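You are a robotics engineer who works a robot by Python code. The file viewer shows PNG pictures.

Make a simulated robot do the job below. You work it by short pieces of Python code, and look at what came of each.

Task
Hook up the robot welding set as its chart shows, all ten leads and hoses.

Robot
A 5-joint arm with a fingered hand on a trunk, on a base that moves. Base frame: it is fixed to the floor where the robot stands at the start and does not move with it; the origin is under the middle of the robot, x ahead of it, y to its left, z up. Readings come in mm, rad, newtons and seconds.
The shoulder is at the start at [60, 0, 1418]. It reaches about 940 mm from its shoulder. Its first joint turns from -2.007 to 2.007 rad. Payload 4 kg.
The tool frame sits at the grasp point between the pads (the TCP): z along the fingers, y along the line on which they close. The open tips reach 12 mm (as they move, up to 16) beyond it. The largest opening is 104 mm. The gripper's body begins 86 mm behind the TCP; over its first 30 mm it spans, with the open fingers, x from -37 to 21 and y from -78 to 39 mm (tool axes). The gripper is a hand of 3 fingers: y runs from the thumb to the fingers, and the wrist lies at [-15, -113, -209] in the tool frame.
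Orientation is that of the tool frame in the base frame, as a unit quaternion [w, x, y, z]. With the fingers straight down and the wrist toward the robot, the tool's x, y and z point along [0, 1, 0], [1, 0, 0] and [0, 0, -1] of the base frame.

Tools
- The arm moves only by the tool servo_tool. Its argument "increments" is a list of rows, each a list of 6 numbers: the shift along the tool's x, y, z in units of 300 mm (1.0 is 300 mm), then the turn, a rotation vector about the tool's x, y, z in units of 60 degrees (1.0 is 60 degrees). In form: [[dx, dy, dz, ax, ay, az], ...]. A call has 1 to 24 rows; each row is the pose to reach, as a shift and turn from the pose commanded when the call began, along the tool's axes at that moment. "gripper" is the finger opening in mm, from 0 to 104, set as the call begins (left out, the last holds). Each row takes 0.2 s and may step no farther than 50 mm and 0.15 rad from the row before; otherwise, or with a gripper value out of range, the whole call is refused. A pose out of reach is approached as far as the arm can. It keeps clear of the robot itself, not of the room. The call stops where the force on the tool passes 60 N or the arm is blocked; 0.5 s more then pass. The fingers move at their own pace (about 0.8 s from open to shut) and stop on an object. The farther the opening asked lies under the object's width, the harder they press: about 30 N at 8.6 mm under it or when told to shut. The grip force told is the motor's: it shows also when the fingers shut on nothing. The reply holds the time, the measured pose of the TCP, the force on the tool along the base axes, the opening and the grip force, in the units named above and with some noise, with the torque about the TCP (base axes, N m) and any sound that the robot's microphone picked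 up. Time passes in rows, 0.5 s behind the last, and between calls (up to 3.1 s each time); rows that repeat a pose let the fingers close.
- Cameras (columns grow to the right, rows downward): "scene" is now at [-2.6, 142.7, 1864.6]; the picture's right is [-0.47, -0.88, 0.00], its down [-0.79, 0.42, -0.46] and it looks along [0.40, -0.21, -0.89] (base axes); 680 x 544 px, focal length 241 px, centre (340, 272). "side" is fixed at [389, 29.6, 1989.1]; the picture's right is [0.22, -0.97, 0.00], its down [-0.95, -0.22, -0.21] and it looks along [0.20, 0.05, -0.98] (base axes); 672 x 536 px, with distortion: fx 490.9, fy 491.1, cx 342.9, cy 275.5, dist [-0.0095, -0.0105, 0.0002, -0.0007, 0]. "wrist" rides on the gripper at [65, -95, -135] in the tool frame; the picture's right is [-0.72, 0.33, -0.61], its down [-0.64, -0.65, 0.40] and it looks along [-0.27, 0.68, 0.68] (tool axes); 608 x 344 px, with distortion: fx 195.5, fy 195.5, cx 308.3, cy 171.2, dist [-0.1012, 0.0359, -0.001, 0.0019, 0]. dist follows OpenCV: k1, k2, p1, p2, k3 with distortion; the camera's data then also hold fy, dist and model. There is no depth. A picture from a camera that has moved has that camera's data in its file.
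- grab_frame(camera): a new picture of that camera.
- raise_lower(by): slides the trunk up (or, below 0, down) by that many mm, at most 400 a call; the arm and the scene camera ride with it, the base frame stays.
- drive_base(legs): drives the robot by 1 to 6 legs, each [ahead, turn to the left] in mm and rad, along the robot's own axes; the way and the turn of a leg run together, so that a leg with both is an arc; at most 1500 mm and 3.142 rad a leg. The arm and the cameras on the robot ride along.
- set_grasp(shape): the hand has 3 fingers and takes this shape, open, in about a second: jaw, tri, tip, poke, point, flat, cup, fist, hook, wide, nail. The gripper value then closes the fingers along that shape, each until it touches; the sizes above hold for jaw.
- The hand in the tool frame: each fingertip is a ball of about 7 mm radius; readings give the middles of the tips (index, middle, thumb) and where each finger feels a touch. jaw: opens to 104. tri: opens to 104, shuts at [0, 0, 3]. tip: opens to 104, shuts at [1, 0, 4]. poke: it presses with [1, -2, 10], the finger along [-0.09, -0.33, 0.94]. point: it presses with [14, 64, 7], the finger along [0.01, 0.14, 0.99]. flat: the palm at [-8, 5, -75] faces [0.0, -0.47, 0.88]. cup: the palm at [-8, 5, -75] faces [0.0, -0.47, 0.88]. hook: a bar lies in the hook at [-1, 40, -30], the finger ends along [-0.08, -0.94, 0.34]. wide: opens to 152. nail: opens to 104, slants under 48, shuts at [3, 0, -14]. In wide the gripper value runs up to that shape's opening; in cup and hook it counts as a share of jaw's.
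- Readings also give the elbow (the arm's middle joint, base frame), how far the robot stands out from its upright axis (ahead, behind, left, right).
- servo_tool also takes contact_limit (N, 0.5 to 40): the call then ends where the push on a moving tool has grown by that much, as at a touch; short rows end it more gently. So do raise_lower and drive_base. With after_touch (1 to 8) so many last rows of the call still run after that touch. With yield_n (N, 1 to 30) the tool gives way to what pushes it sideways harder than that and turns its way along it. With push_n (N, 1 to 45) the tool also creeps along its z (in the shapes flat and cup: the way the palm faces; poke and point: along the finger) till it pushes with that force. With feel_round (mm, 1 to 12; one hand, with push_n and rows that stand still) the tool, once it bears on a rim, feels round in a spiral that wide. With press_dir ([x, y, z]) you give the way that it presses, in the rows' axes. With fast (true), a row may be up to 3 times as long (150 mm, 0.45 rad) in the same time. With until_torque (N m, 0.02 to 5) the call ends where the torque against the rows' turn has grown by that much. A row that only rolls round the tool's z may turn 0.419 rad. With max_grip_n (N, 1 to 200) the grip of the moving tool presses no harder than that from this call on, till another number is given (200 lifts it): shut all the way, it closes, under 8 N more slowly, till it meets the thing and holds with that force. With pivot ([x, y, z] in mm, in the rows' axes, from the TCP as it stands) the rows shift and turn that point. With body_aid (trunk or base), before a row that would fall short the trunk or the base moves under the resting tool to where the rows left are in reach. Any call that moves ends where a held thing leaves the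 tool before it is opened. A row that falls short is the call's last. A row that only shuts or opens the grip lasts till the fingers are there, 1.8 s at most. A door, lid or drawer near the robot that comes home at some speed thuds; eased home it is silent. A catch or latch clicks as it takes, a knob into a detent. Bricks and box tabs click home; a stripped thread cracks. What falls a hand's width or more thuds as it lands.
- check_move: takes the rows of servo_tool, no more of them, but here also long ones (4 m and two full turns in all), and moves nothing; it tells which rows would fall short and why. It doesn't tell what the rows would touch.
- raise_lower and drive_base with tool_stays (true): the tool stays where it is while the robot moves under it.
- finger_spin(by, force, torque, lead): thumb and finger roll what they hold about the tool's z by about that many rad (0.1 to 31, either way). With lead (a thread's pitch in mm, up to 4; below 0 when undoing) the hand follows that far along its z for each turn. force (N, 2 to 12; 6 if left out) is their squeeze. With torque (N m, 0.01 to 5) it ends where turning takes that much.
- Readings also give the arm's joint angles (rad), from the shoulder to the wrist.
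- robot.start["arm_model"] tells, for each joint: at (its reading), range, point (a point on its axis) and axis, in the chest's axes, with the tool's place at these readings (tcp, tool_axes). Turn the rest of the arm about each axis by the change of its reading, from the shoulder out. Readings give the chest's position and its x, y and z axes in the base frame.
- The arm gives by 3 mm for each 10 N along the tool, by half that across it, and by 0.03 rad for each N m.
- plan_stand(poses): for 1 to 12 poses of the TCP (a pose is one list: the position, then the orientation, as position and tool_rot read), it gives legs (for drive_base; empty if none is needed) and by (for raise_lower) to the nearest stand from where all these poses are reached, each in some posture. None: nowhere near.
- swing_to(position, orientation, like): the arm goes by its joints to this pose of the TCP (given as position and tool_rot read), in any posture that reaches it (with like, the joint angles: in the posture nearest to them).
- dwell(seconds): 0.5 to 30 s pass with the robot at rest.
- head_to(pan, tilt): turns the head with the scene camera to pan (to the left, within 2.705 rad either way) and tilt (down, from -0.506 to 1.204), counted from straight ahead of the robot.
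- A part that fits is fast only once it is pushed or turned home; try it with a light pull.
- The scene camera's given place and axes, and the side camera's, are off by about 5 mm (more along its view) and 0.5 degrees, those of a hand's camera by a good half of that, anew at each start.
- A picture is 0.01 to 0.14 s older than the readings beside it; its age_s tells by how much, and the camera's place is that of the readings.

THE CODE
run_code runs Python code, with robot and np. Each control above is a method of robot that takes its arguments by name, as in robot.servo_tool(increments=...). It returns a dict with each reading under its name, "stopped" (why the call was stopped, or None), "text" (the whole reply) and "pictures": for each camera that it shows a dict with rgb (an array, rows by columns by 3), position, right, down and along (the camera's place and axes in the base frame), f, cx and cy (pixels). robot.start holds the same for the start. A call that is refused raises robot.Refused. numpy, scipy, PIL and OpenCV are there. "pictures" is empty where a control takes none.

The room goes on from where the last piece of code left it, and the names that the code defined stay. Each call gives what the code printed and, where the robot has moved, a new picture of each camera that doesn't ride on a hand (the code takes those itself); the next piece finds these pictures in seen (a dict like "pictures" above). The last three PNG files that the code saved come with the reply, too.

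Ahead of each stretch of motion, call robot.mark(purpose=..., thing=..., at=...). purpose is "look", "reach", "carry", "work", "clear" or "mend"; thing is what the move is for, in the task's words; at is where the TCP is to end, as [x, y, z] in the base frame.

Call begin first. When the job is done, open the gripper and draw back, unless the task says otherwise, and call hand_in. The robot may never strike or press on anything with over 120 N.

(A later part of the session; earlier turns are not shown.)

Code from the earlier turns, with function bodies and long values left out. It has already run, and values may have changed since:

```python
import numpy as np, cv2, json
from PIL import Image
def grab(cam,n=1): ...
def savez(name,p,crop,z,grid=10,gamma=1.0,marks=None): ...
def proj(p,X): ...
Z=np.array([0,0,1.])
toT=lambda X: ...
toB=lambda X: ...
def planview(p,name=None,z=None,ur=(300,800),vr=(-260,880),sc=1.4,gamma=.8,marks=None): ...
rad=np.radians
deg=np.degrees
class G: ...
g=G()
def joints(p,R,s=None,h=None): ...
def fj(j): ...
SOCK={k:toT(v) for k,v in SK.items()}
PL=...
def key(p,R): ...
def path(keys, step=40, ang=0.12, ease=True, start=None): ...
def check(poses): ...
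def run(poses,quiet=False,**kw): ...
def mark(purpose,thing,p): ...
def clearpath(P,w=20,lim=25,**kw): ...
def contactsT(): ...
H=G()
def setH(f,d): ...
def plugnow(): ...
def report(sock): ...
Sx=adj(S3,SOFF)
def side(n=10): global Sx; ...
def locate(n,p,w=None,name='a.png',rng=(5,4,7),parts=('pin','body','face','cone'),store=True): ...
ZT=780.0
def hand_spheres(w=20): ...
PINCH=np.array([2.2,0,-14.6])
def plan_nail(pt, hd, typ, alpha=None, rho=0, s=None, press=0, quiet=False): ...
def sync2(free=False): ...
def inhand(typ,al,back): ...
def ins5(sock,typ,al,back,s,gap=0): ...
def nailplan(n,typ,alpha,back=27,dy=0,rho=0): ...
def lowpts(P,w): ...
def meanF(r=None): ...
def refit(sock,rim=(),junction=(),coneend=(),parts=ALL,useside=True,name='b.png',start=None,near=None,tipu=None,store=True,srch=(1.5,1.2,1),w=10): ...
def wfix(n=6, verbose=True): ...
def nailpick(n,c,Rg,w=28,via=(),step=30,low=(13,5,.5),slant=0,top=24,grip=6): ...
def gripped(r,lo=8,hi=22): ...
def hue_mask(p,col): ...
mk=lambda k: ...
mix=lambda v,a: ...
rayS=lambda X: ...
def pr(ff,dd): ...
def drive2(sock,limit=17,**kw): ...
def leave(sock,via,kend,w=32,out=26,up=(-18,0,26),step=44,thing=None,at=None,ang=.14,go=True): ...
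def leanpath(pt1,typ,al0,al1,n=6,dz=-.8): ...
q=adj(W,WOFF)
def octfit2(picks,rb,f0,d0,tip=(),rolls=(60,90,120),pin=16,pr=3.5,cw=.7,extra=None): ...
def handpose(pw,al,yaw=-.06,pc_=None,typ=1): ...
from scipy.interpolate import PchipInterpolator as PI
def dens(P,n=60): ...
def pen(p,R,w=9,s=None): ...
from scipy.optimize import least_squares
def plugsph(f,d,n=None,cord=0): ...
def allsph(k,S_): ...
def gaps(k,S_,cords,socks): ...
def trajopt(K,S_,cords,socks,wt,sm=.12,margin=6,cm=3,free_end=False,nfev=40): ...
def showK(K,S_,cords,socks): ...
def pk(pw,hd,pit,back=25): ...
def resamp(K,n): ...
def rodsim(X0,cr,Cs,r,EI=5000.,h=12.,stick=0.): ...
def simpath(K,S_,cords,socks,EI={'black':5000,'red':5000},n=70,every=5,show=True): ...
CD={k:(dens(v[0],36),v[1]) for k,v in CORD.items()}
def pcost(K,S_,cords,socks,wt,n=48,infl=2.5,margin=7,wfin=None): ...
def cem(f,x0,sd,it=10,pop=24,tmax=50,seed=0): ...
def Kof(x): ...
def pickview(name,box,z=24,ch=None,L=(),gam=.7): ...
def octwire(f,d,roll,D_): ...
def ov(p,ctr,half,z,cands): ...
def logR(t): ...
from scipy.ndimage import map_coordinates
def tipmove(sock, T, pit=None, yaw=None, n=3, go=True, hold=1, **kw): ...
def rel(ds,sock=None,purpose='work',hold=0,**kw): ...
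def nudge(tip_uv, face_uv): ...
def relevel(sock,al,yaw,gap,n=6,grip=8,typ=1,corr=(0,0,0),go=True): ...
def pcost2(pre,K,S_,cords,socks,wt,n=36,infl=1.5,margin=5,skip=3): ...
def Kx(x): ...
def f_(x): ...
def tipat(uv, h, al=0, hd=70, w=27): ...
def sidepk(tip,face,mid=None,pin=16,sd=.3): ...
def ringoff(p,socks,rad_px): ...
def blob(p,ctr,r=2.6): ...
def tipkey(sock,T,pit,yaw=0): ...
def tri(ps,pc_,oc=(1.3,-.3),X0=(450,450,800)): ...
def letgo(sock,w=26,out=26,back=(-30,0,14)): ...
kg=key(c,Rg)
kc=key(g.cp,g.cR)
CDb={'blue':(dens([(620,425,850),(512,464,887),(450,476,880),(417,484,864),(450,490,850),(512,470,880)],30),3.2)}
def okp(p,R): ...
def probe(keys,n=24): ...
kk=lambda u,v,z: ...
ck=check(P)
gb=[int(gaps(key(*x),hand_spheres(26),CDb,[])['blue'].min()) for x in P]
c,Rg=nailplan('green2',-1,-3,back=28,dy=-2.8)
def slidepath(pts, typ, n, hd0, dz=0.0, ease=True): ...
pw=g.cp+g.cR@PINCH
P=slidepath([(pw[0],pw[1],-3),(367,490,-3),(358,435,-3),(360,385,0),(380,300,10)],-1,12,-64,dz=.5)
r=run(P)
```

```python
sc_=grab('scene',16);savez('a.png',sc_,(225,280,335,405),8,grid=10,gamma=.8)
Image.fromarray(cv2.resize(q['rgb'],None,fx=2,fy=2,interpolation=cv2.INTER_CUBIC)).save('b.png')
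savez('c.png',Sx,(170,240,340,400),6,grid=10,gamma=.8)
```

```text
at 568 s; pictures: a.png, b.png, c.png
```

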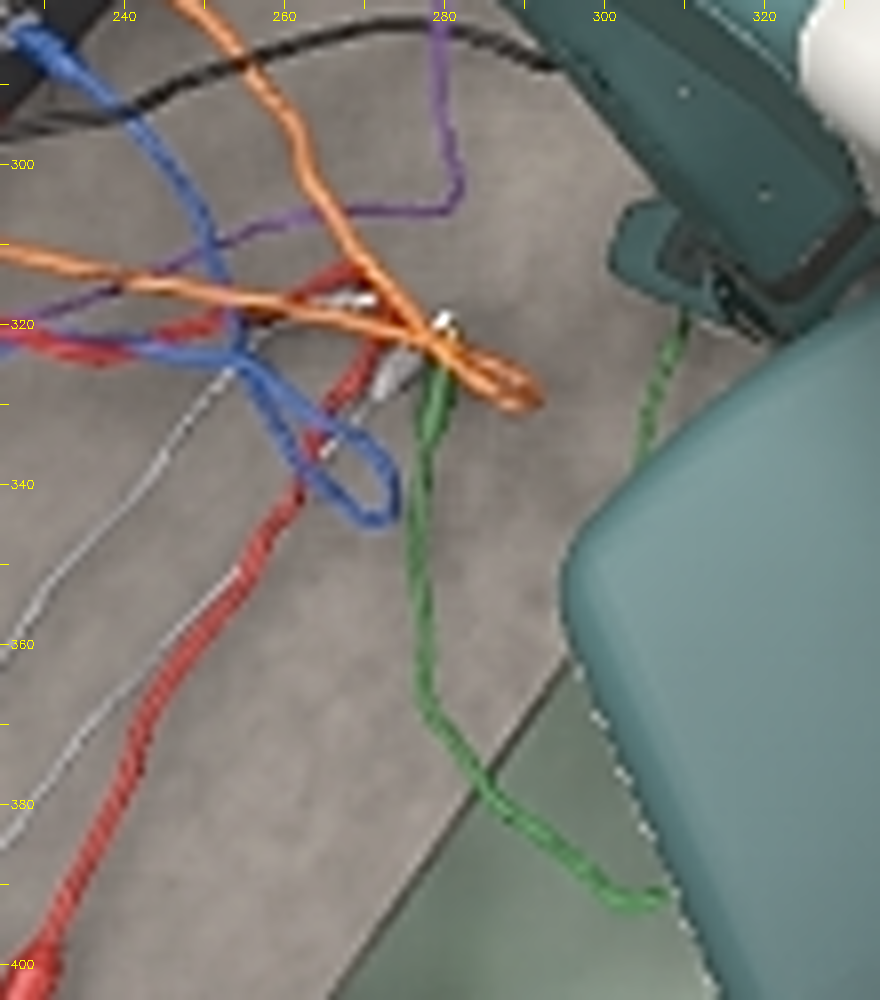

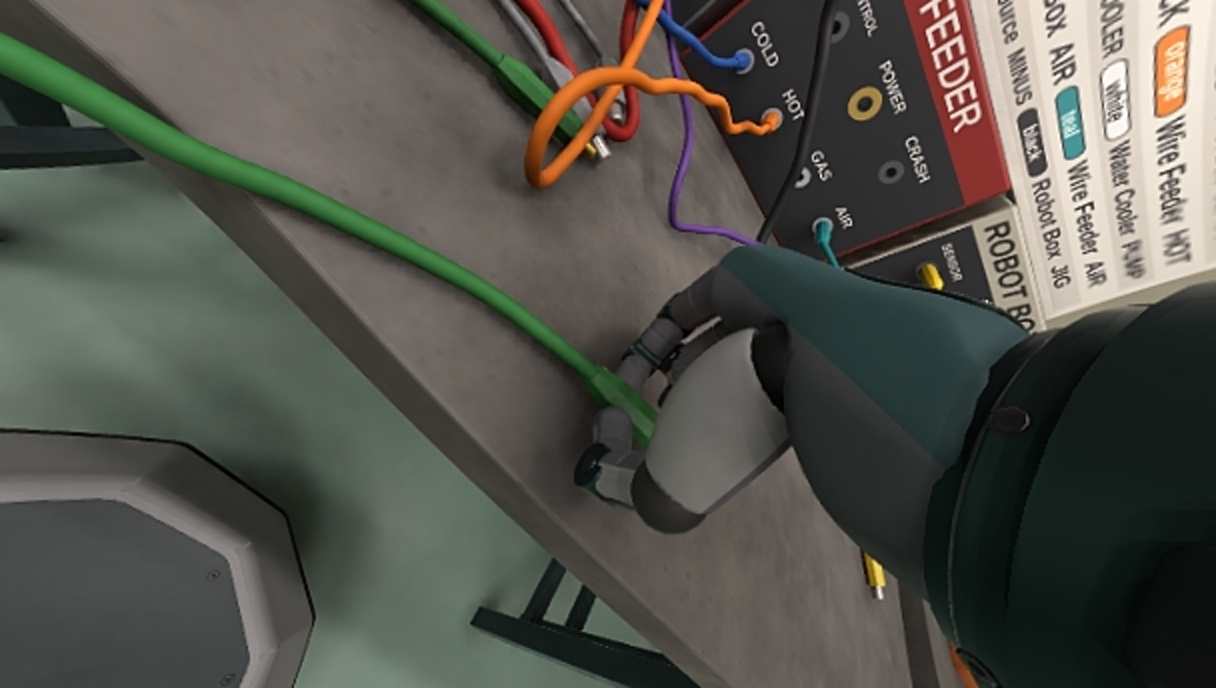

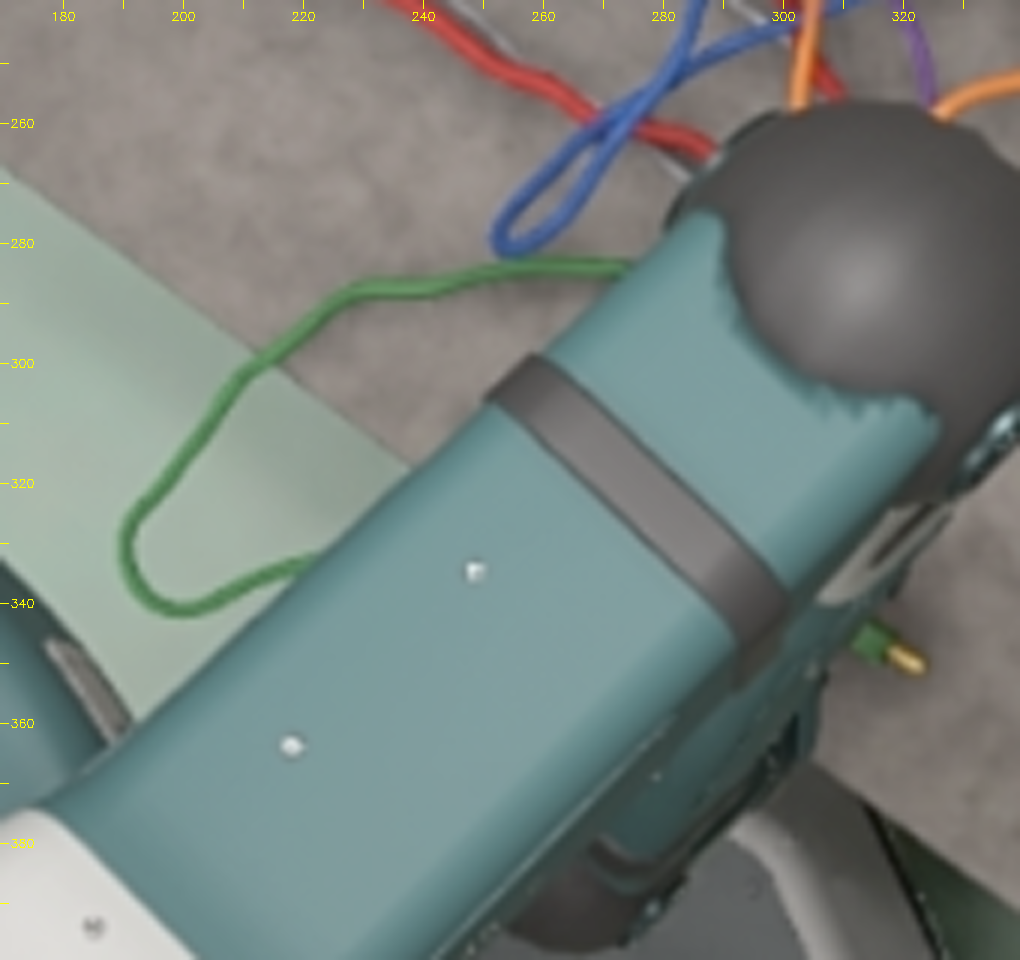

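```python
pw=g.cp+g.cR@PINCH
P=slidepath([(pw[0],pw[1],10),(402,235,30),(425,175,50)],-1,9,-84,dz=-.6)
print(check(P)[:22],lowpts(P,10),clearpath(P[-1:],10,30),fj(joints(*P[-1])))
mark('carry','green lead',P[-1][0]);r=run(P);print(r['fingertips'])
wfix();side();savez('a.png',q,(215,120,375,260),6,grid=10,gamma=.8);planview(Sx,'b.png',ur=(200,640),vr=(0,650),sc=1.9)
```

```text
headings [-82, -79, -76, -73, -71, -69, -67, -67, -66]
every row is in reach
 [1, 1, 1, 1, 1, 1, 0, 0, 0] {'table': (-0.1, 15, 0)} D463 r186 radial-22 j1 6 j2 1.75 j4 1.91 j6 -1.55 roll-63 pitch31
t 570.5 p [428.7 161.7 782.3] F [0.  1.  3.1] open 8.5 grip 7.5 stop None ['stops so far: 1'] touch [[4.3, 6.4, -10.4], None, [1.6, -8.0, -16.4]]
   off [-1.2 -1.7  2.3] [-0.16 -0.03 -0.29]
[[3.9, 9.6, -13.6], [-8.9, -1.9, -59.1], [2.3, -13.6, -16.4]]
camfix: no landmarks
at 570 s; pictures: scene, side, a.png, b.png
```

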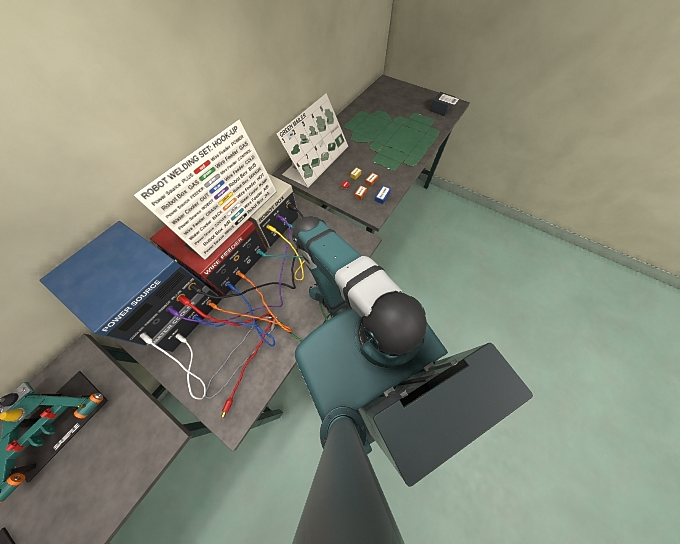

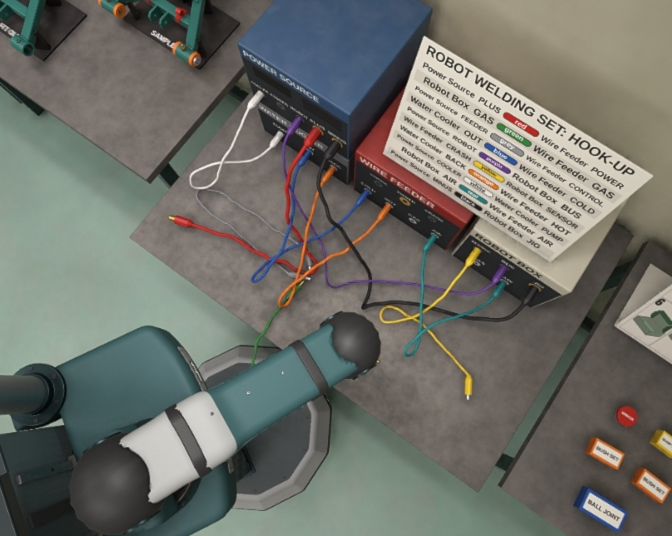

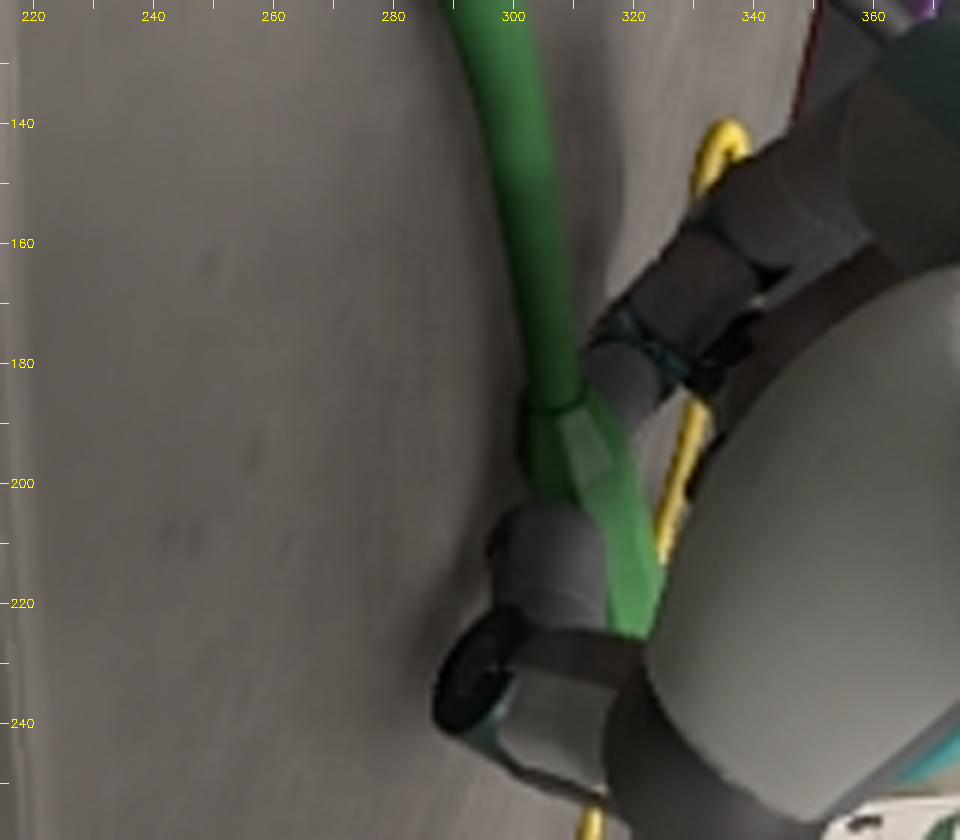

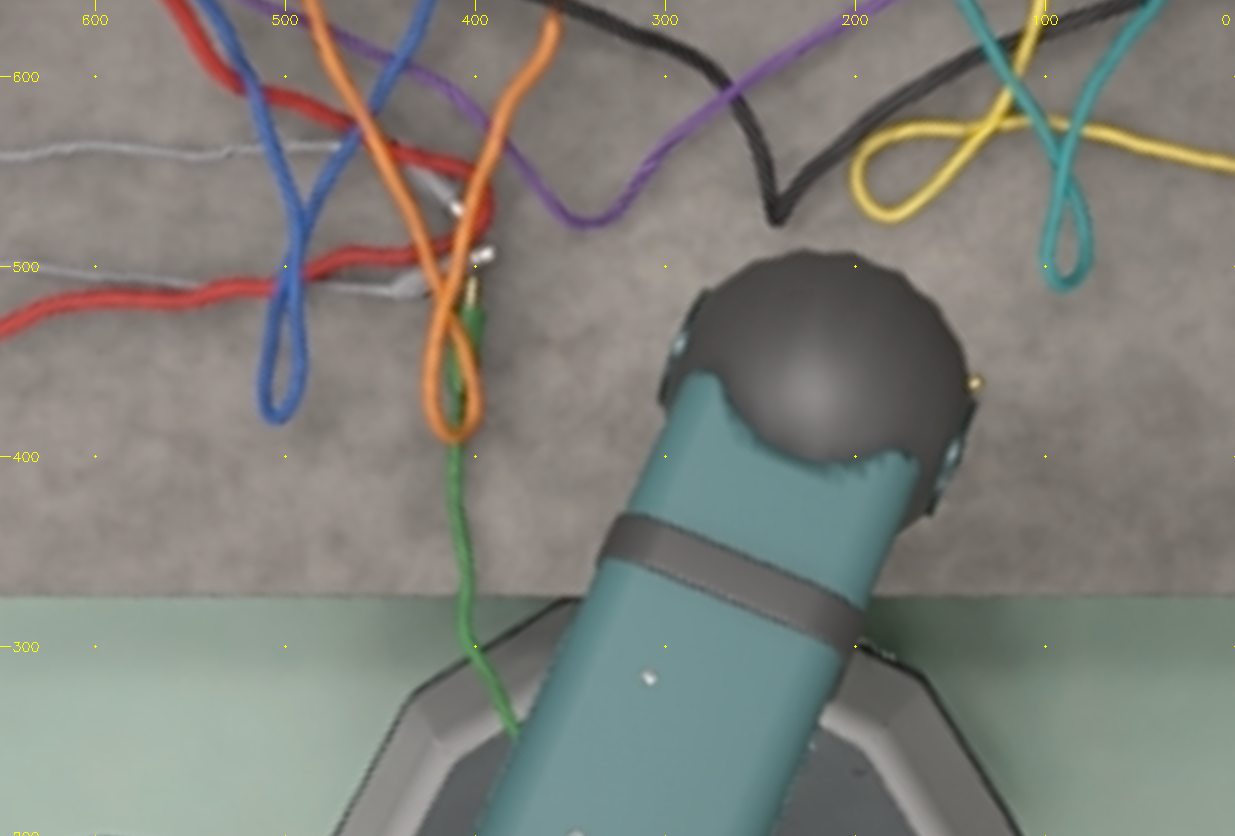

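```python
from scipy.ndimage import distance_transform_edt as edt, gaussian_filter
from scipy.interpolate import CubicSpline
def ridge(p,col):
    m=hue_mask(p,col);m=cv2.resize(gaussian_filter(m.astype(np.float32),.5),None,fx=3,fy=3,interpolation=cv2.INTER_CUBIC)>.35
    return gaussian_filter((edt(~m)-edt(m))/3,1.5)
def fitcord(col,init,views,lock=1,sm=.05):
    X0=dens(init,max(6,int(np.linalg.norm(np.diff(np.array(init,float),axis=0),axis=1).sum()/32)));Rs=[(p,ridge(p,col),o) for p,o in views];n=len(X0);tt=np.linspace(0,n-1,n*4)
    def cur(x):return CubicSpline(np.arange(n),np.vstack([X0[:lock],x.reshape(-1,3)]))(tt)
    def rs(x):
        Y=cur(x);r=[]
        for p,D,o in Rs:
            uv=(proj(p,toB(Y))+o+.5)*3-.5;r.append(np.sqrt(np.clip(map_coordinates(D,[uv[:,1],uv[:,0]],order=1,cval=4)+1.6,.02,4)))
        K=np.vstack([X0[:lock],x.reshape(-1,3)]);return np.concatenate(r+[np.diff(K-X0,2,axis=0).ravel()*sm,(K-X0).ravel()*.02])
    o=least_squares(rs,X0[lock:].ravel(),diff_step=None,x_scale=3,jac='3-point',max_nfev=60) if False else least_squares(rs,X0[lock:].ravel(),diff_step=4e-4,max_nfev=60)
    Y=cur(o.x);print(col,Y[::4].round().astype(int).tolist());return Y
side(16);sc_=grab('scene',16);oC=ringoff(sc_,['RB_GAS','WF_GAS'],2.6);print(oC);VW=[(Sx,np.zeros(2)),(sc_,oC.mean(0))]
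CD['purple']=(fitcord('purple',[(722,28,914),(700,33,910),(680,55,895),(665,100,868),(645,165,832),(610,240,815),(560,305,797),(525,345,784)],VW),2.6)
CD['yellow']=(fitcord('yellow',[(722,98,914),(690,98,910),(650,99,893),(606,110,850),(570,133,815),(535,175,790)],VW),2.6)
CD['tealR']=(fitcord('teal',[(722,-2,834),(690,8,836),(650,30,845),(600,68,845),(550,88,835),(490,95,815)],VW),3.2)
CD['tealW']=(fitcord('teal',[(722,198,834),(690,182,838),(650,155,845),(600,122,845),(550,92,835),(490,85,815)],VW),3.2);CD.pop('teal',None)
CD['black']=(dens([(722,-52,914),(700,-48,908),(672,-28,880),(648,15,842),(628,60,828),(608,110,820),(580,165,803),(548,208,790),(527,236,785)],50),4.3)
mk_=lambda p,o=0:np.vstack([proj(p,toB(v[0][::4]))+o for v in CD.values()])
savez('a.png',Sx,(350,225,560,375),5,grid=10,gamma=.9,marks=mk_(Sx));savez('b.png',sc_,(245,205,335,295),11,grid=10,gamma=.8,marks=mk_(sc_,oC.mean(0)))
```

```text
[[ 2.5 -1.2]
 [ 2.  -0.7]]
purple [[722, 28, 914], [692, 41, 905], [675, 61, 890], [663, 92, 870], [654, 123, 851], [644, 154, 836], [630, 186, 824], [615, 216, 818], [600, 245, 812], [584, 270, 806], [563, 294, 800], [534, 322, 788]]
yellow [[722, 98, 914], [682, 100, 911], [644, 103, 894], [620, 107, 873], [596, 115, 849], [570, 128, 827], [551, 147, 809]]
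teal [[722, -2, 834], [691, 8, 836], [660, 23, 844], [633, 42, 846], [607, 63, 846], [578, 82, 842], [547, 93, 834], [515, 98, 824]]
teal [[722, 198, 834], [693, 183, 837], [660, 165, 843], [631, 146, 842], [605, 131, 840], [576, 114, 839], [546, 94, 834], [517, 84, 825]]
at 570 s; pictures: a.png, b.png
```

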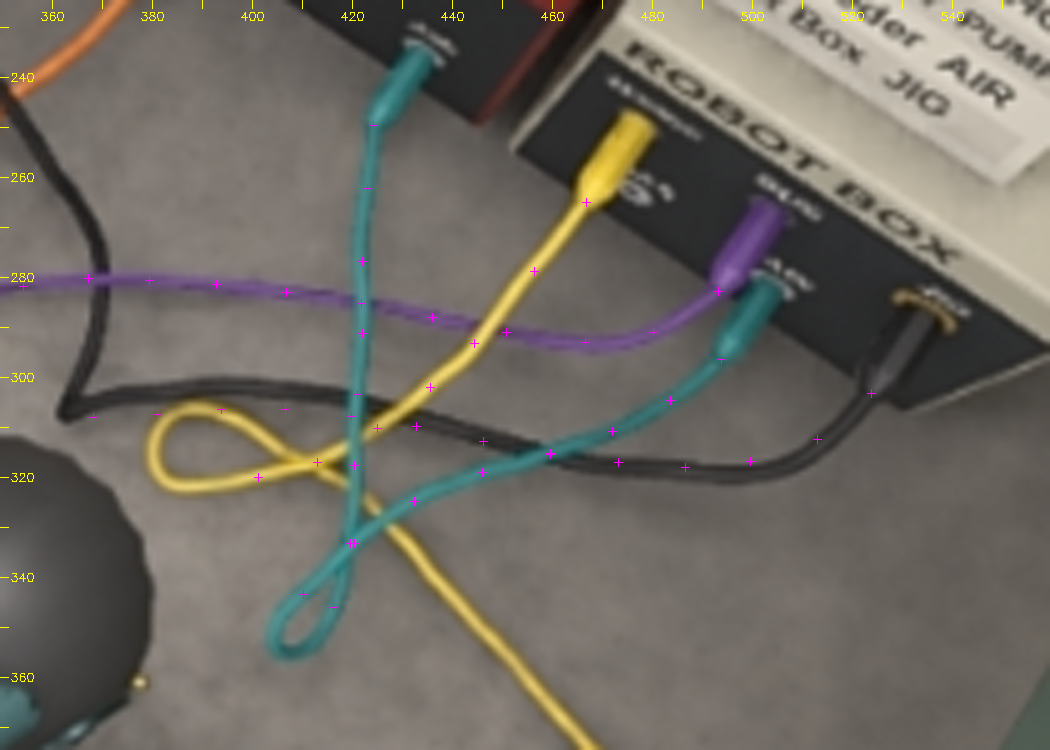

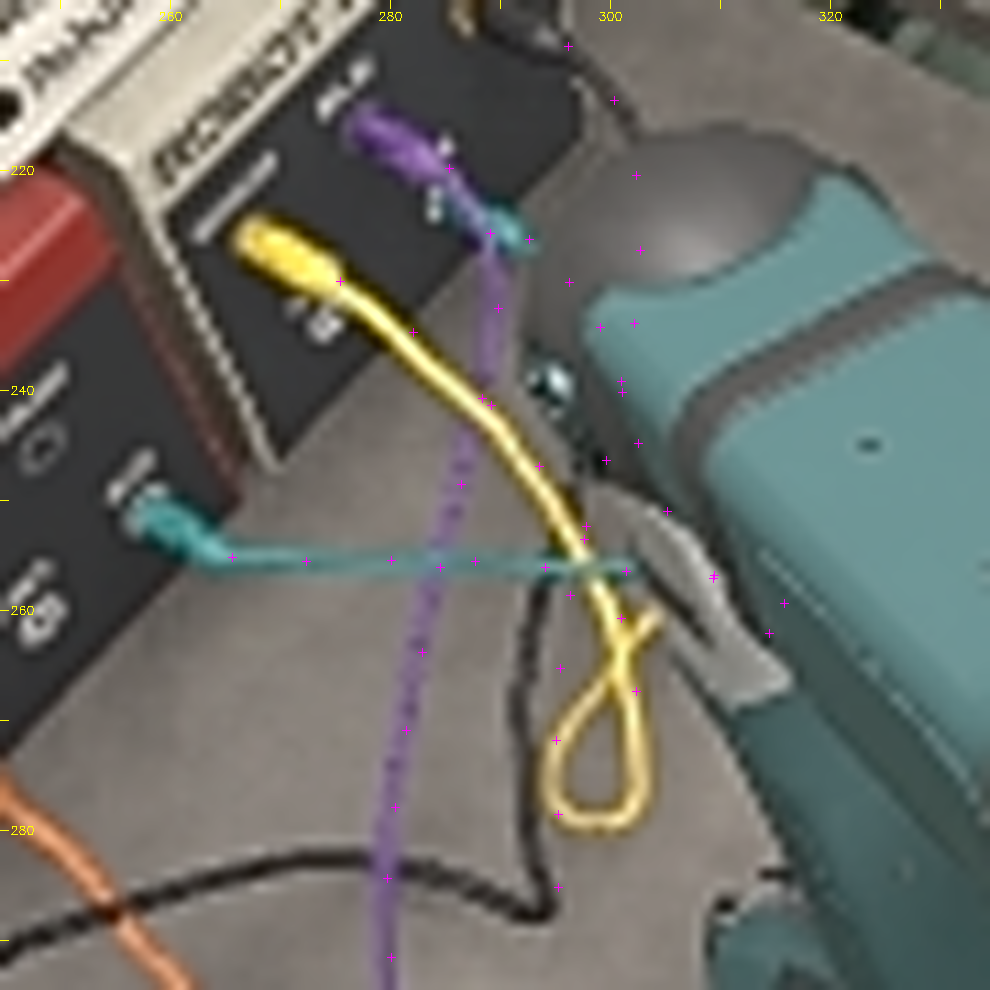

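```python
H.f,H.d=inhand(-1,40,28);S2=SOCK['RB_GAS'];so5=['RB_SENSOR','RB_BUS','RB_AIR','WF_AIR']
for al in(36,42,48,54):
    p_,R_=ins5('RB_GAS',-1,al,27,g.s);o=gaps(key(p_,R_),hand_spheres(9),CD,so5);print(al,R_[:,2].round(2),{k:(int(v.min()),int(np.unravel_index(v.argmin(),v.shape)[0])) for k,v in o.items() if v.min()<25},fj(joints(p_,R_)))
c0=g.cp.copy();kc=key(g.cp,g.cR)
k1=pk((640,165,930),-20,0,back=28)
P=[mk(kc)]*2+path([kc+np.r_[0,0,10,0,0],kc+np.r_[8,-2,55,0,0],np.r_[520,160,905,kc[3:]*.55+k1[3:]*.45],k1],step=32)
print(len(P),clearpath(P[6:],9,25),check(P)[:22],fj(joints(*P[-1])),[min(int(v.min()) for n,v in gaps(key(*x),hand_spheres(9),CD,[]).items() if n in CD) for x in P])
```

```text
36 [ 0.59 -0.65 -0.48] {'purple': (20, 23), 'yellow': (-11, 27), 'tealW': (21, 24), 'RB_SENSOR': (3, 28), 'panel': (17, 11), 'table': (24, 4)} D661 r575 radial-18 j1 10 j2 1.64 j4 0.87 j6 0.11 roll-135 pitch60
42 [ 0.67 -0.63 -0.4 ] {'purple': (12, 25), 'yellow': (-10, 27), 'tealW': (17, 24), 'RB_SENSOR': (8, 22), 'panel': (18, 15), 'table': (20, 4)} D652 r558 radial-19 j1 10 j2 1.63 j4 0.95 j6 -0.04 roll-141 pitch56
48 [ 0.74 -0.59 -0.31] {'purple': (4, 25), 'yellow': (-9, 27), 'tealW': (15, 24), 'RB_SENSOR': (12, 22), 'panel': (18, 15), 'table': (15, 4)} D645 r541 radial-19 j1 10 j2 1.63 j4 1.00 j6 -0.17 roll-147 pitch51
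54 [ 0.81 -0.55 -0.21] {'purple': (-3, 25), 'yellow': (-7, 27), 'tealW': (17, 24), 'RB_SENSOR': (16, 22), 'panel': (18, 15), 'table': (11, 4)} D641 r527 radial-19 j1 10 j2 1.65 j4 1.03 j6 -0.29 roll-155 pitch47
15 {} every row is in reach
 D512 r460 radial-13 j1 15 j2 1.15 j4 1.71 j6 -0.26 roll-109 pitch59 [67, 67, 72, 82, 87, 90, 94, 97, 96, 91, 85, 79, 68, 61, 58]
at 570 s; pictures: scene, side
```

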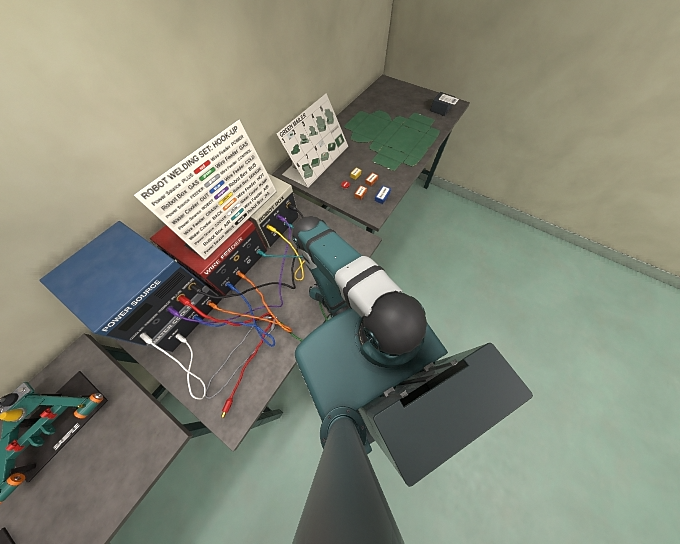

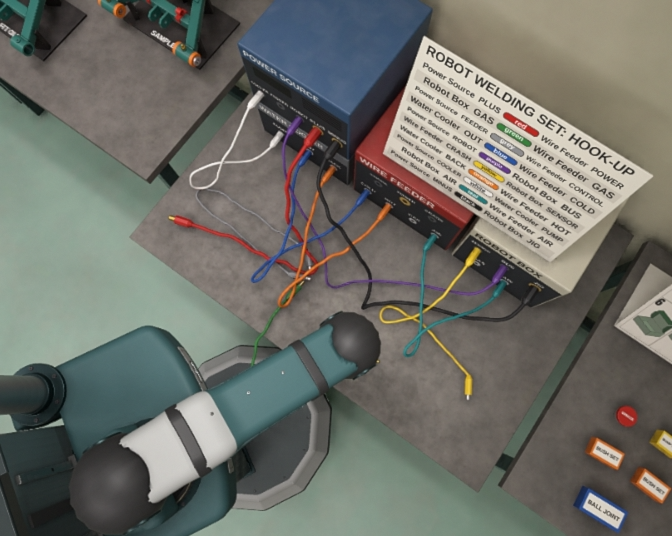

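```python
mark('carry','green lead',P[-1][0]);r=run(P,gripper=0,max_grip_n=200);print(r['fingertips'])
wfix(12);side(20);sc_=grab('scene',24)
f,d=plugnow();pickview('b.png',(280,160,350,262),9,gam=.8,L=[np.array([f-44*d,f,f+16*d])])
Image.fromarray(np.vstack([ov(Sx,proj(Sx,toB(f)).ravel(),16,18,[((f,d),(255,0,255))]),ov(sc_,proj(sc_,toB(f)).ravel(),16,18,[((f,d),(255,0,255))])])).save('a.png')
```

```text
t 573.9 p [647.7 156.1 921.7] F [ 0.1  0.6 -0.4] open 6.9 grip 30.2 stop None ['stops so far: 1'] touch [[2.7, 7.3, -13.0], None, [2.5, -6.5, -15.9]]
   off [-1.  -0.6  0.4] [-0.22 -0.    0.21]
[[2.2, 9.0, -14.6], [-9.0, -1.6, -57.8], [2.1, -11.9, -15.8]]
camfix rings 0 (0 part) labels 1 [ 0.86 -0.26  0.15] sd [0.35 0.6  0.7 ] max res 0.1
at 574 s; pictures: scene, side, b.png, a.png
```

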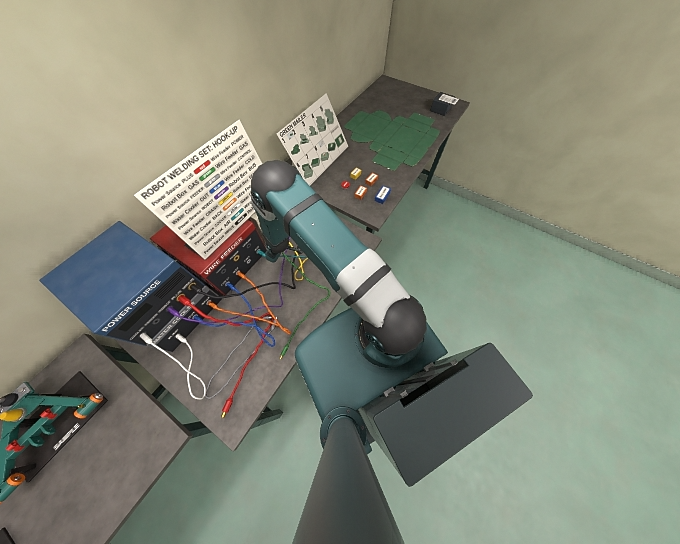

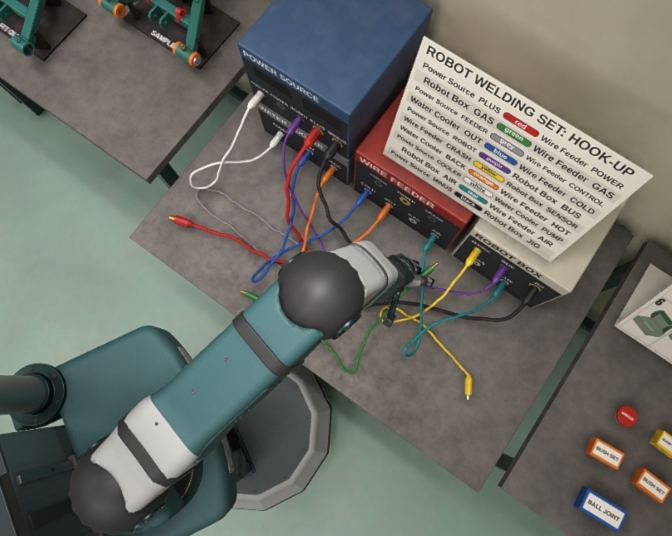

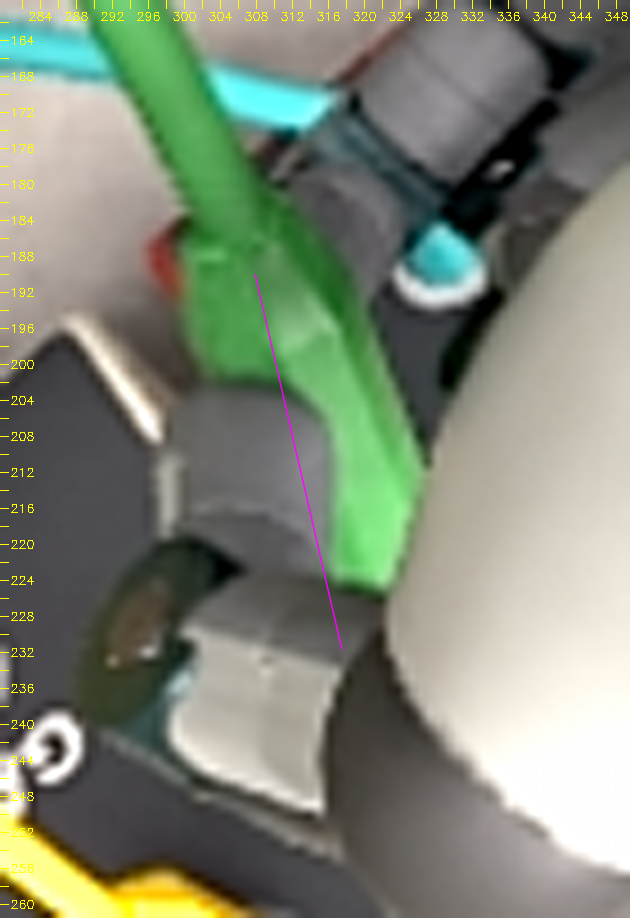

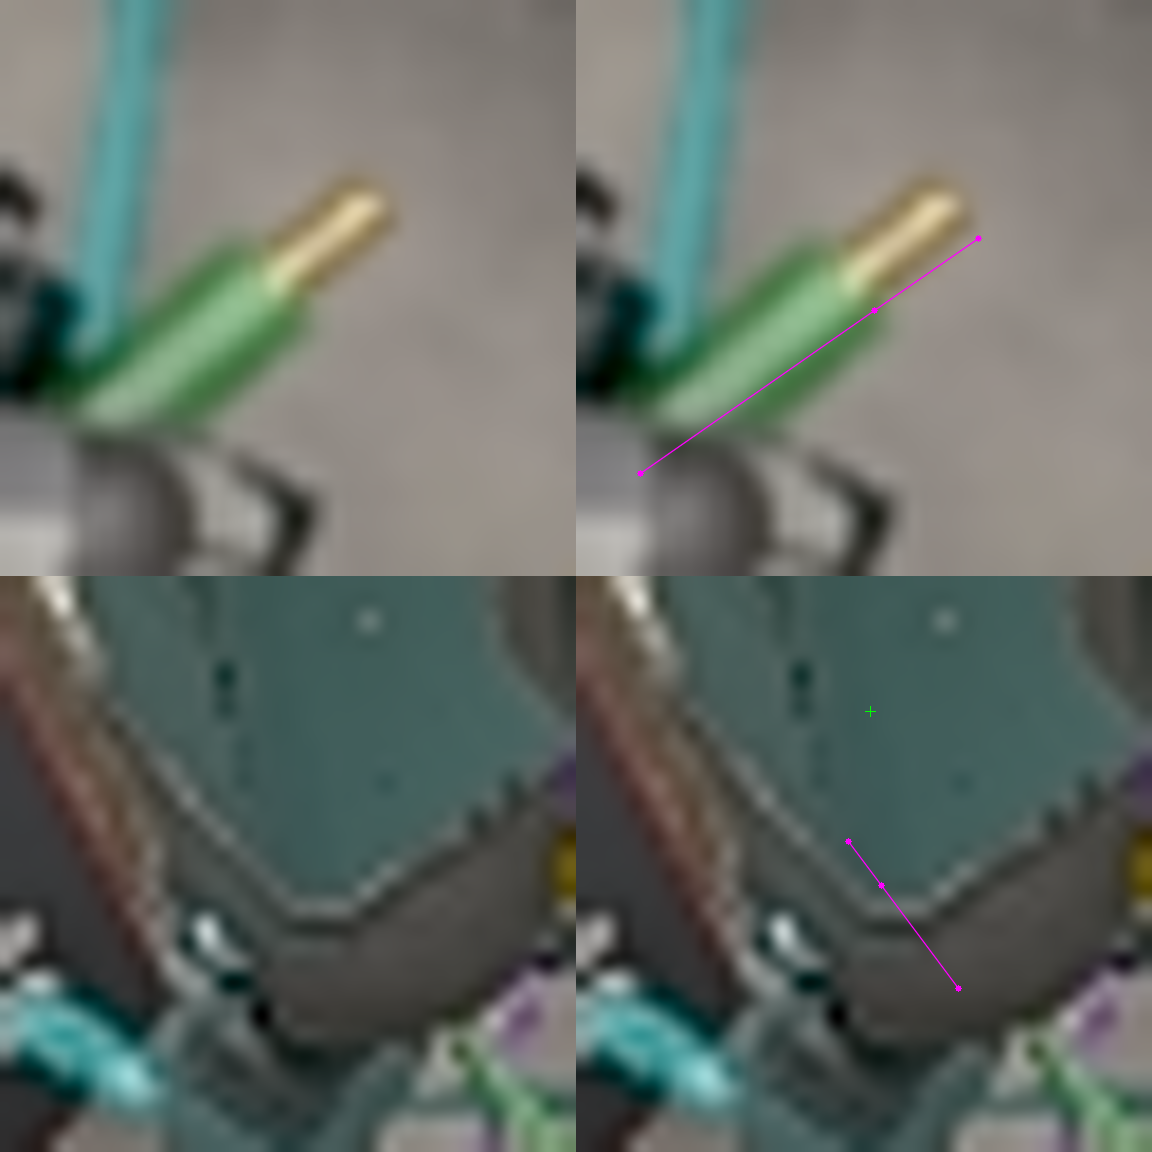

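```python
ctr=proj(Sx,toB(f)).ravel();o0=np.array([int(ctr[0]-16),int(ctr[1]-16)])-.5
st,sf,sm_=o0+np.array([384,190])/18,o0+np.array([281,279])/18,o0+np.array([150,392])/18
ex=sidepk(st,sf,sm_);cs=np.mean(contactsT(),0)
def rs(x):
    ff=f+x[:3];dd=d+x[3]*np.cross(d,Z)+x[4]*Z;dd/=np.linalg.norm(dd);e=(cs-ff)-((cs-ff)@dd)*dd
    return np.r_[ex(ff,dd),e/.7,(proj(q,toB(ff-44.5*dd)).ravel()-(305.3,185.3))/.7]
o=least_squares(rs,np.zeros(5),x_scale=[1,1,1,.03,.03]);f1=f+o.x[:3];d1=d+o.x[3]*np.cross(d,Z)+o.x[4]*Z;d1/=np.linalg.norm(d1);print(o.fun.round(1),g.R.T@(f1-g.p),g.R.T@d1,(f1+16*d1).round(1))
f2,d2=refit('RB_GAS',start=(f1,d1),w=8,store=False);print((f2+16*d2).round(1),deg(np.arcsin((g.R.T@d2)[2])))
pickview('a.png',(292,174,334,230),16,gam=.9)
```

```text
[ 0.3 -0.  -0.3  0.1 -0.4 -0.1 -0.5 -0.1 -0.4  0.3] [-22.844  -2.387  -2.141] [-0.891 -0.106  0.441] [681.2 155.7 939.8]
face [665.2 161.2 938.9] heading -13.9 pitch 20.1 rb 7.7 n [13, 30] rms 0.64 sd [0.8 0.4 4.6 1.  9.4 0.2]
  tip [-87.7  79.7 110.3] in hand [-23.6  -3.7  -5.4] [-0.923 -0.151  0.354]
[679.7 157.6 944.4] 20.733473363130663
at 574 s; pictures: b.png, a.png
```

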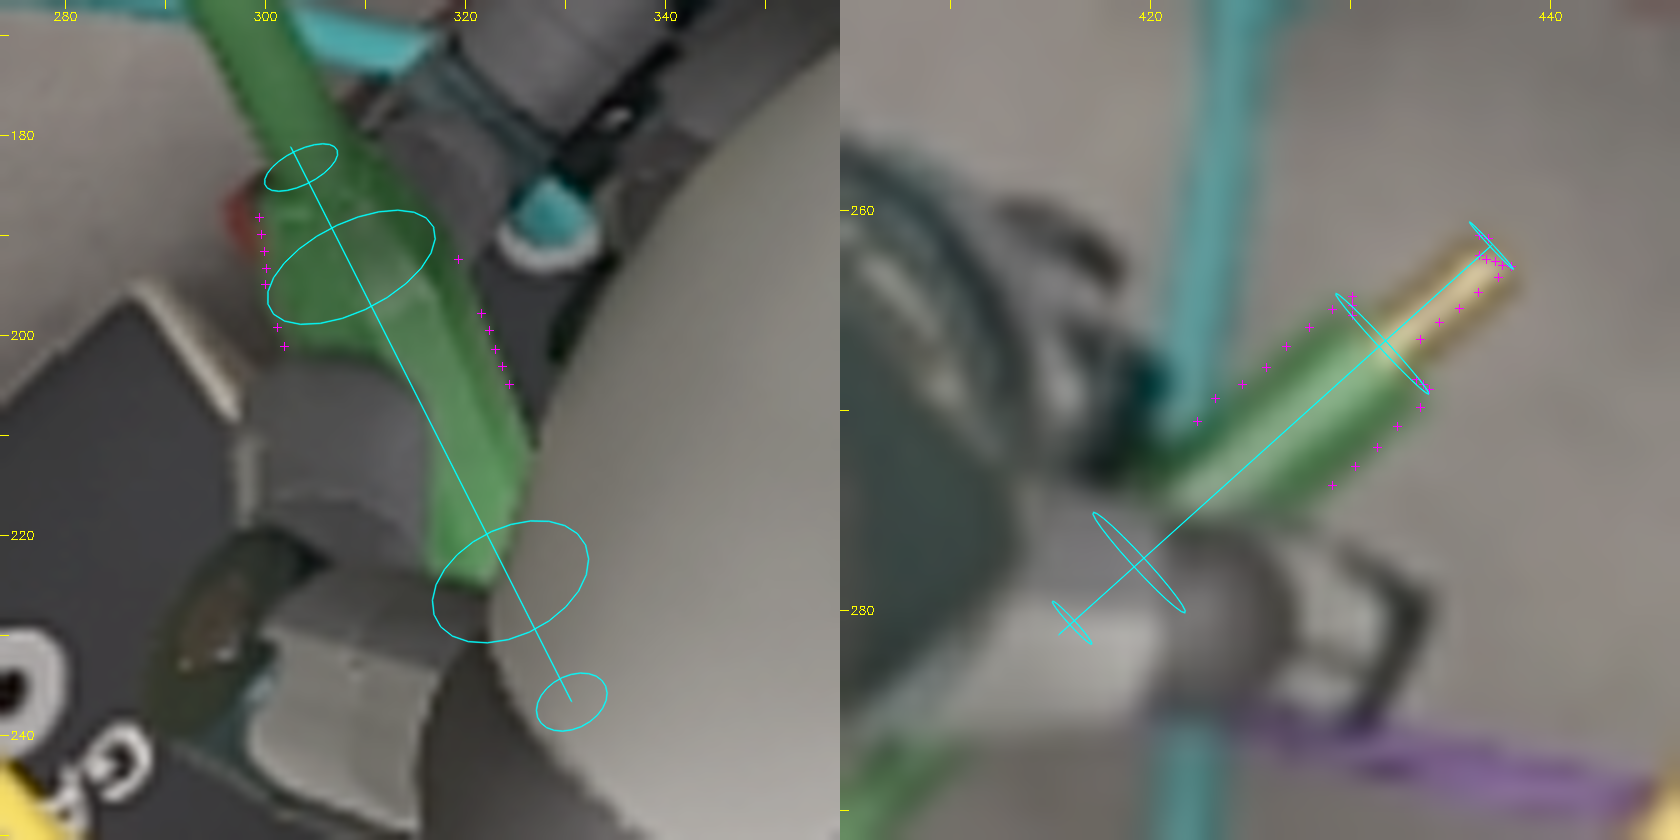

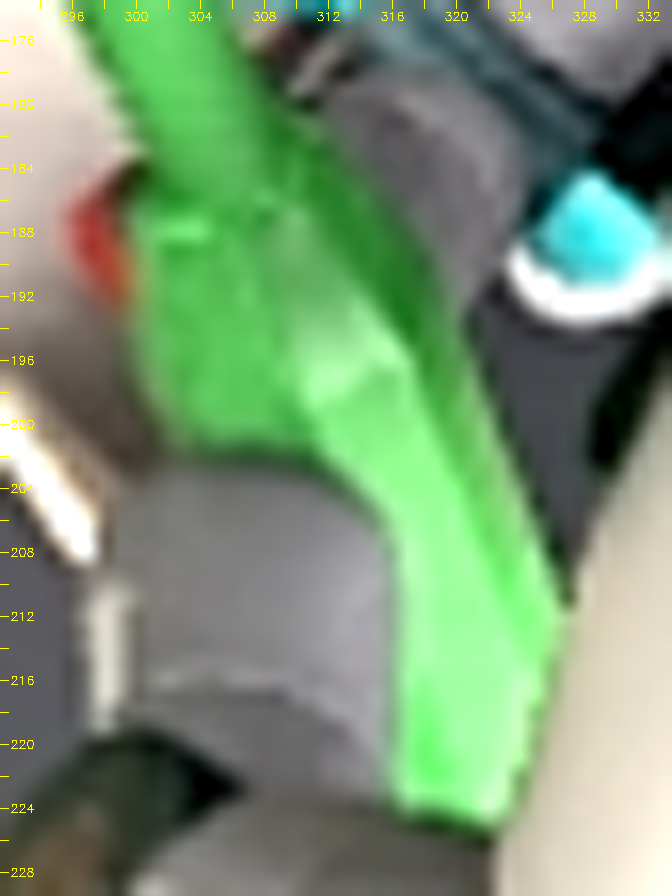

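```python
best=None
for sg in(1,-1):
    pk_=[(0,36,(311.0,198.7)),(sg,36,(316.7,196.0)),(sg,None,(320.5,205.3)),(sg,None,(324,214)),(2*sg,None,(323,202)),(2*sg,None,(326,210))]
    ex2=lambda ff,dd:list(ex(ff,dd))+list((proj(q,toB(ff-44.5*dd)).ravel()-(305.0,184.5))/1.)
    fa,da=octfit2(pk_,7.6,f1,d1,rolls=range(0,360,40),extra=ex2);print((fa+16*da).round(1))
    if sg==1:fb,db=fa,da
```

```text
cost 5.2 roll 428 sd [0.6 0.4 1.8 0.8 3.1 2.3] res [-1.   0.9 -0.1 -1.3 -0.3 -0.2  0.7  0.4 -0.2 -1.3 -0.8  0.3 -0.3 -0.1  0.3 -1.1  1.2  1. ]
  in hand [-23.3  -2.7  -2.5] [-0.887 -0.118  0.446] alpha 26.5
[681.2 155.6 940.5]
cost 30.8 roll 262 sd [0.9 0.3 0.7 0.8 2.8 2.3] res [-2.4 -0.4 -2.2 -0.6  0.2 -2.4  0.8 -2.3 -0.5 -0.8  0.2  2.7  1.3 -0.5  1.2 -0.3  1.5  5. ]
  in hand [-27.8 -15.6 -13.3] [-0.875 -0.482  0.037] alpha 2.1
[672.5 154.7 964.8]
at 574 s; pictures: none, as the robot has not moved
```

```python
setH(fb,db)
def ray(p,uv):
    cam=toT(p['position']);X0=g.p.copy();l=(X0-cam)/np.linalg.norm(X0-cam);o=least_squares(lambda x:np.r_[proj(p,toB(X0+x)).ravel()-uv,.1*(x@l)],np.zeros(3));X=X0+o.x
    return g.R.T@(X-g.p),g.R.T@((X-cam)/np.linalg.norm(X-cam))
RAYS=[(16,*ray(Sx,st)),(0,*ray(Sx,sf)),(-20,*ray(Sx,sm_))]
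SA=np.vstack([hand_spheres(9),plugsph(H.f,H.d)])
for pit in(0,6,10,14):
    o=gaps(tipkey('RB_GAS',(3,0,0),pit),hand_spheres(9),CD,so5);print(pit,{k:(int(v.min()),int(np.unravel_index(v.argmin(),v.shape)[0])) for k,v in o.items() if v.min()<20})
sync2(True);k0=key(g.cp,g.cR);kE=tipkey('RB_GAS',(-6,0,0),9);CD4={k:(dens(CD[k][0],30),CD[k][1]) for k in('yellow','purple','tealW')}
def Kof(x):return [k0]+[pk(a[:3],a[3],a[4]) for a in x.reshape(-1,5)]+[kE]
def f_(x):
    try:return pcost(Kof(x),SA,CD4,so5,{'yellow':1,'purple':1,'tealW':1},n=32,infl=5)
    except Exception as e:return 1e9
xb,sdb=cem(f_,[690,150,885,-12,12, 712,115,840,-5,10],[8,8,8,8,6]*2,it=14,tmax=60)
KK=resamp(Kof(xb),12);showK(KK,SA,CD4,so5)
```

```text
0 {'purple': (16, 22), 'yellow': (-13, 27), 'RB_SENSOR': (-1, 28)}
6 {'purple': (11, 22), 'yellow': (-14, 27), 'RB_SENSOR': (3, 28)}
10 {'purple': (7, 22), 'yellow': (-14, 27), 'tealW': (16, 24), 'RB_SENSOR': (8, 28)}
14 {'purple': (3, 23), 'yellow': (-12, 27), 'tealW': (13, 24), 'RB_SENSOR': (14, 28), 'table': (15, 4)}
its 14 cost 808 [[687, 137, 890, -11, 10], [713, 115, 855, -9, 11]]
[643 167 930] hd  -17 pit  15 ph  59 q7 -109 
[654 160 922] hd  -15 pit  13 ph  60 q7 -111 
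[664 153 913] hd  -14 pit  12 ph  62 q7 -113 
[674 146 903] hd  -13 pit  11 ph  63 q7 -114 
[683 139 894] hd  -12 pit  10 ph  63 q7 -116 yell 8(18)
[692 133 883] hd  -11 pit  10 ph  63 q7 -117 yell 0(18)
[702 126 872] hd  -10 pit  11 ph  62 q7 -118 yell 1(19) teal 8(4)
[710 119 860] hd  -10 pit  11 ph  62 q7 -118 yell 0(20) teal 4(5)
[715 111 851] hd   -9 pit  11 ph  62 q7 -120 yell -5(22) teal 3(6) pane 12(38)
[718 101 842] hd   -7 pit  11 ph  62 q7 -123 yell -11(22) teal 3(7) pane 9(38)
[720  90 834] hd   -4 pit  10 ph  62 q7 -127 yell -12(23) purp 9(22) teal 8(24) pane 6(38)
[721  78 828] hd    0 pit   9 ph  63 q7 -132 yell -14(27) purp 2(22) teal 13(24) pane 5(38)
at 574 s; pictures: scene, side
```

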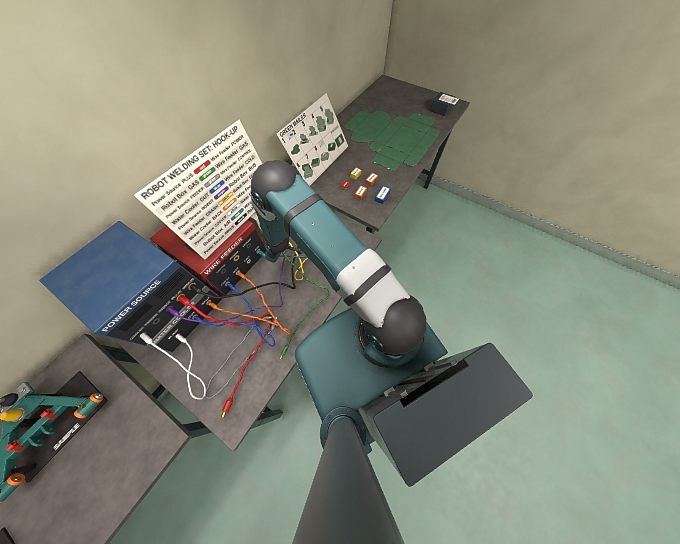

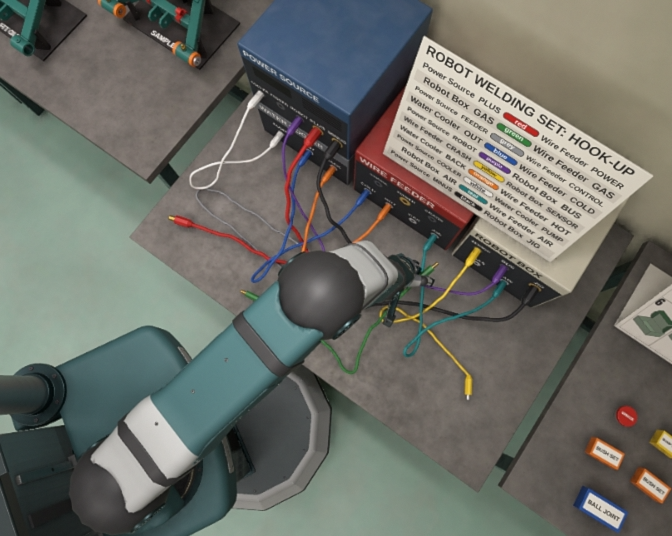

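```python
kE=tipkey('RB_GAS',(-8,1,0),9)
K=resamp(Kof(np.array([[686,146,891,-11,10],[709,120,856,-9,11]],float).ravel()),19);P=[mk(k) for k in K[1:]]
print(check(P)[:22]);mark('carry','green lead',P[-1][0]);r=run(P[:11]+P[11:]+P[-1:]);print(meanF().round(1),r['wrist_torque'],r['fingertips'])
wfix(12);side(20);report('RB_GAS');f,d=plugnow()
savez('b.png',q,(170,90,430,344),3,grid=10,gamma=.8,marks=proj(q,toB(np.array([f+16*d,f,f-44.5*d,S2]))))
Image.fromarray(ov(Sx,proj(Sx,toB(f)).ravel(),18,18,[((f,d),(255,0,255))])).save('a.png')
```

```text
every row is in reach

t 578.0 p [724.2  68.  820.2] F [ 0.1  0.6 -0.5] open 6.9 grip 29.9 stop None ['stops so far: 1'] touch [[3.4, 6.7, -13.3], None, [1.8, -7.2, -15.7]]
   off [-1.1 -1.1 -0.2] [-0.1  -0.1   0.02]
[ 0.1  0.6 -0.5] [-0.02, -0.01, -0.08] [[2.2, 9.0, -14.6], [-9.0, -1.6, -57.8], [2.1, -11.9, -15.8]]
camfix: no landmarks
tip-socket [-9.1  0.9 -0.5] face gap 24.9 yaw 0.0 pitch 9.1
at 578 s; pictures: scene, side, b.png, a.png
```

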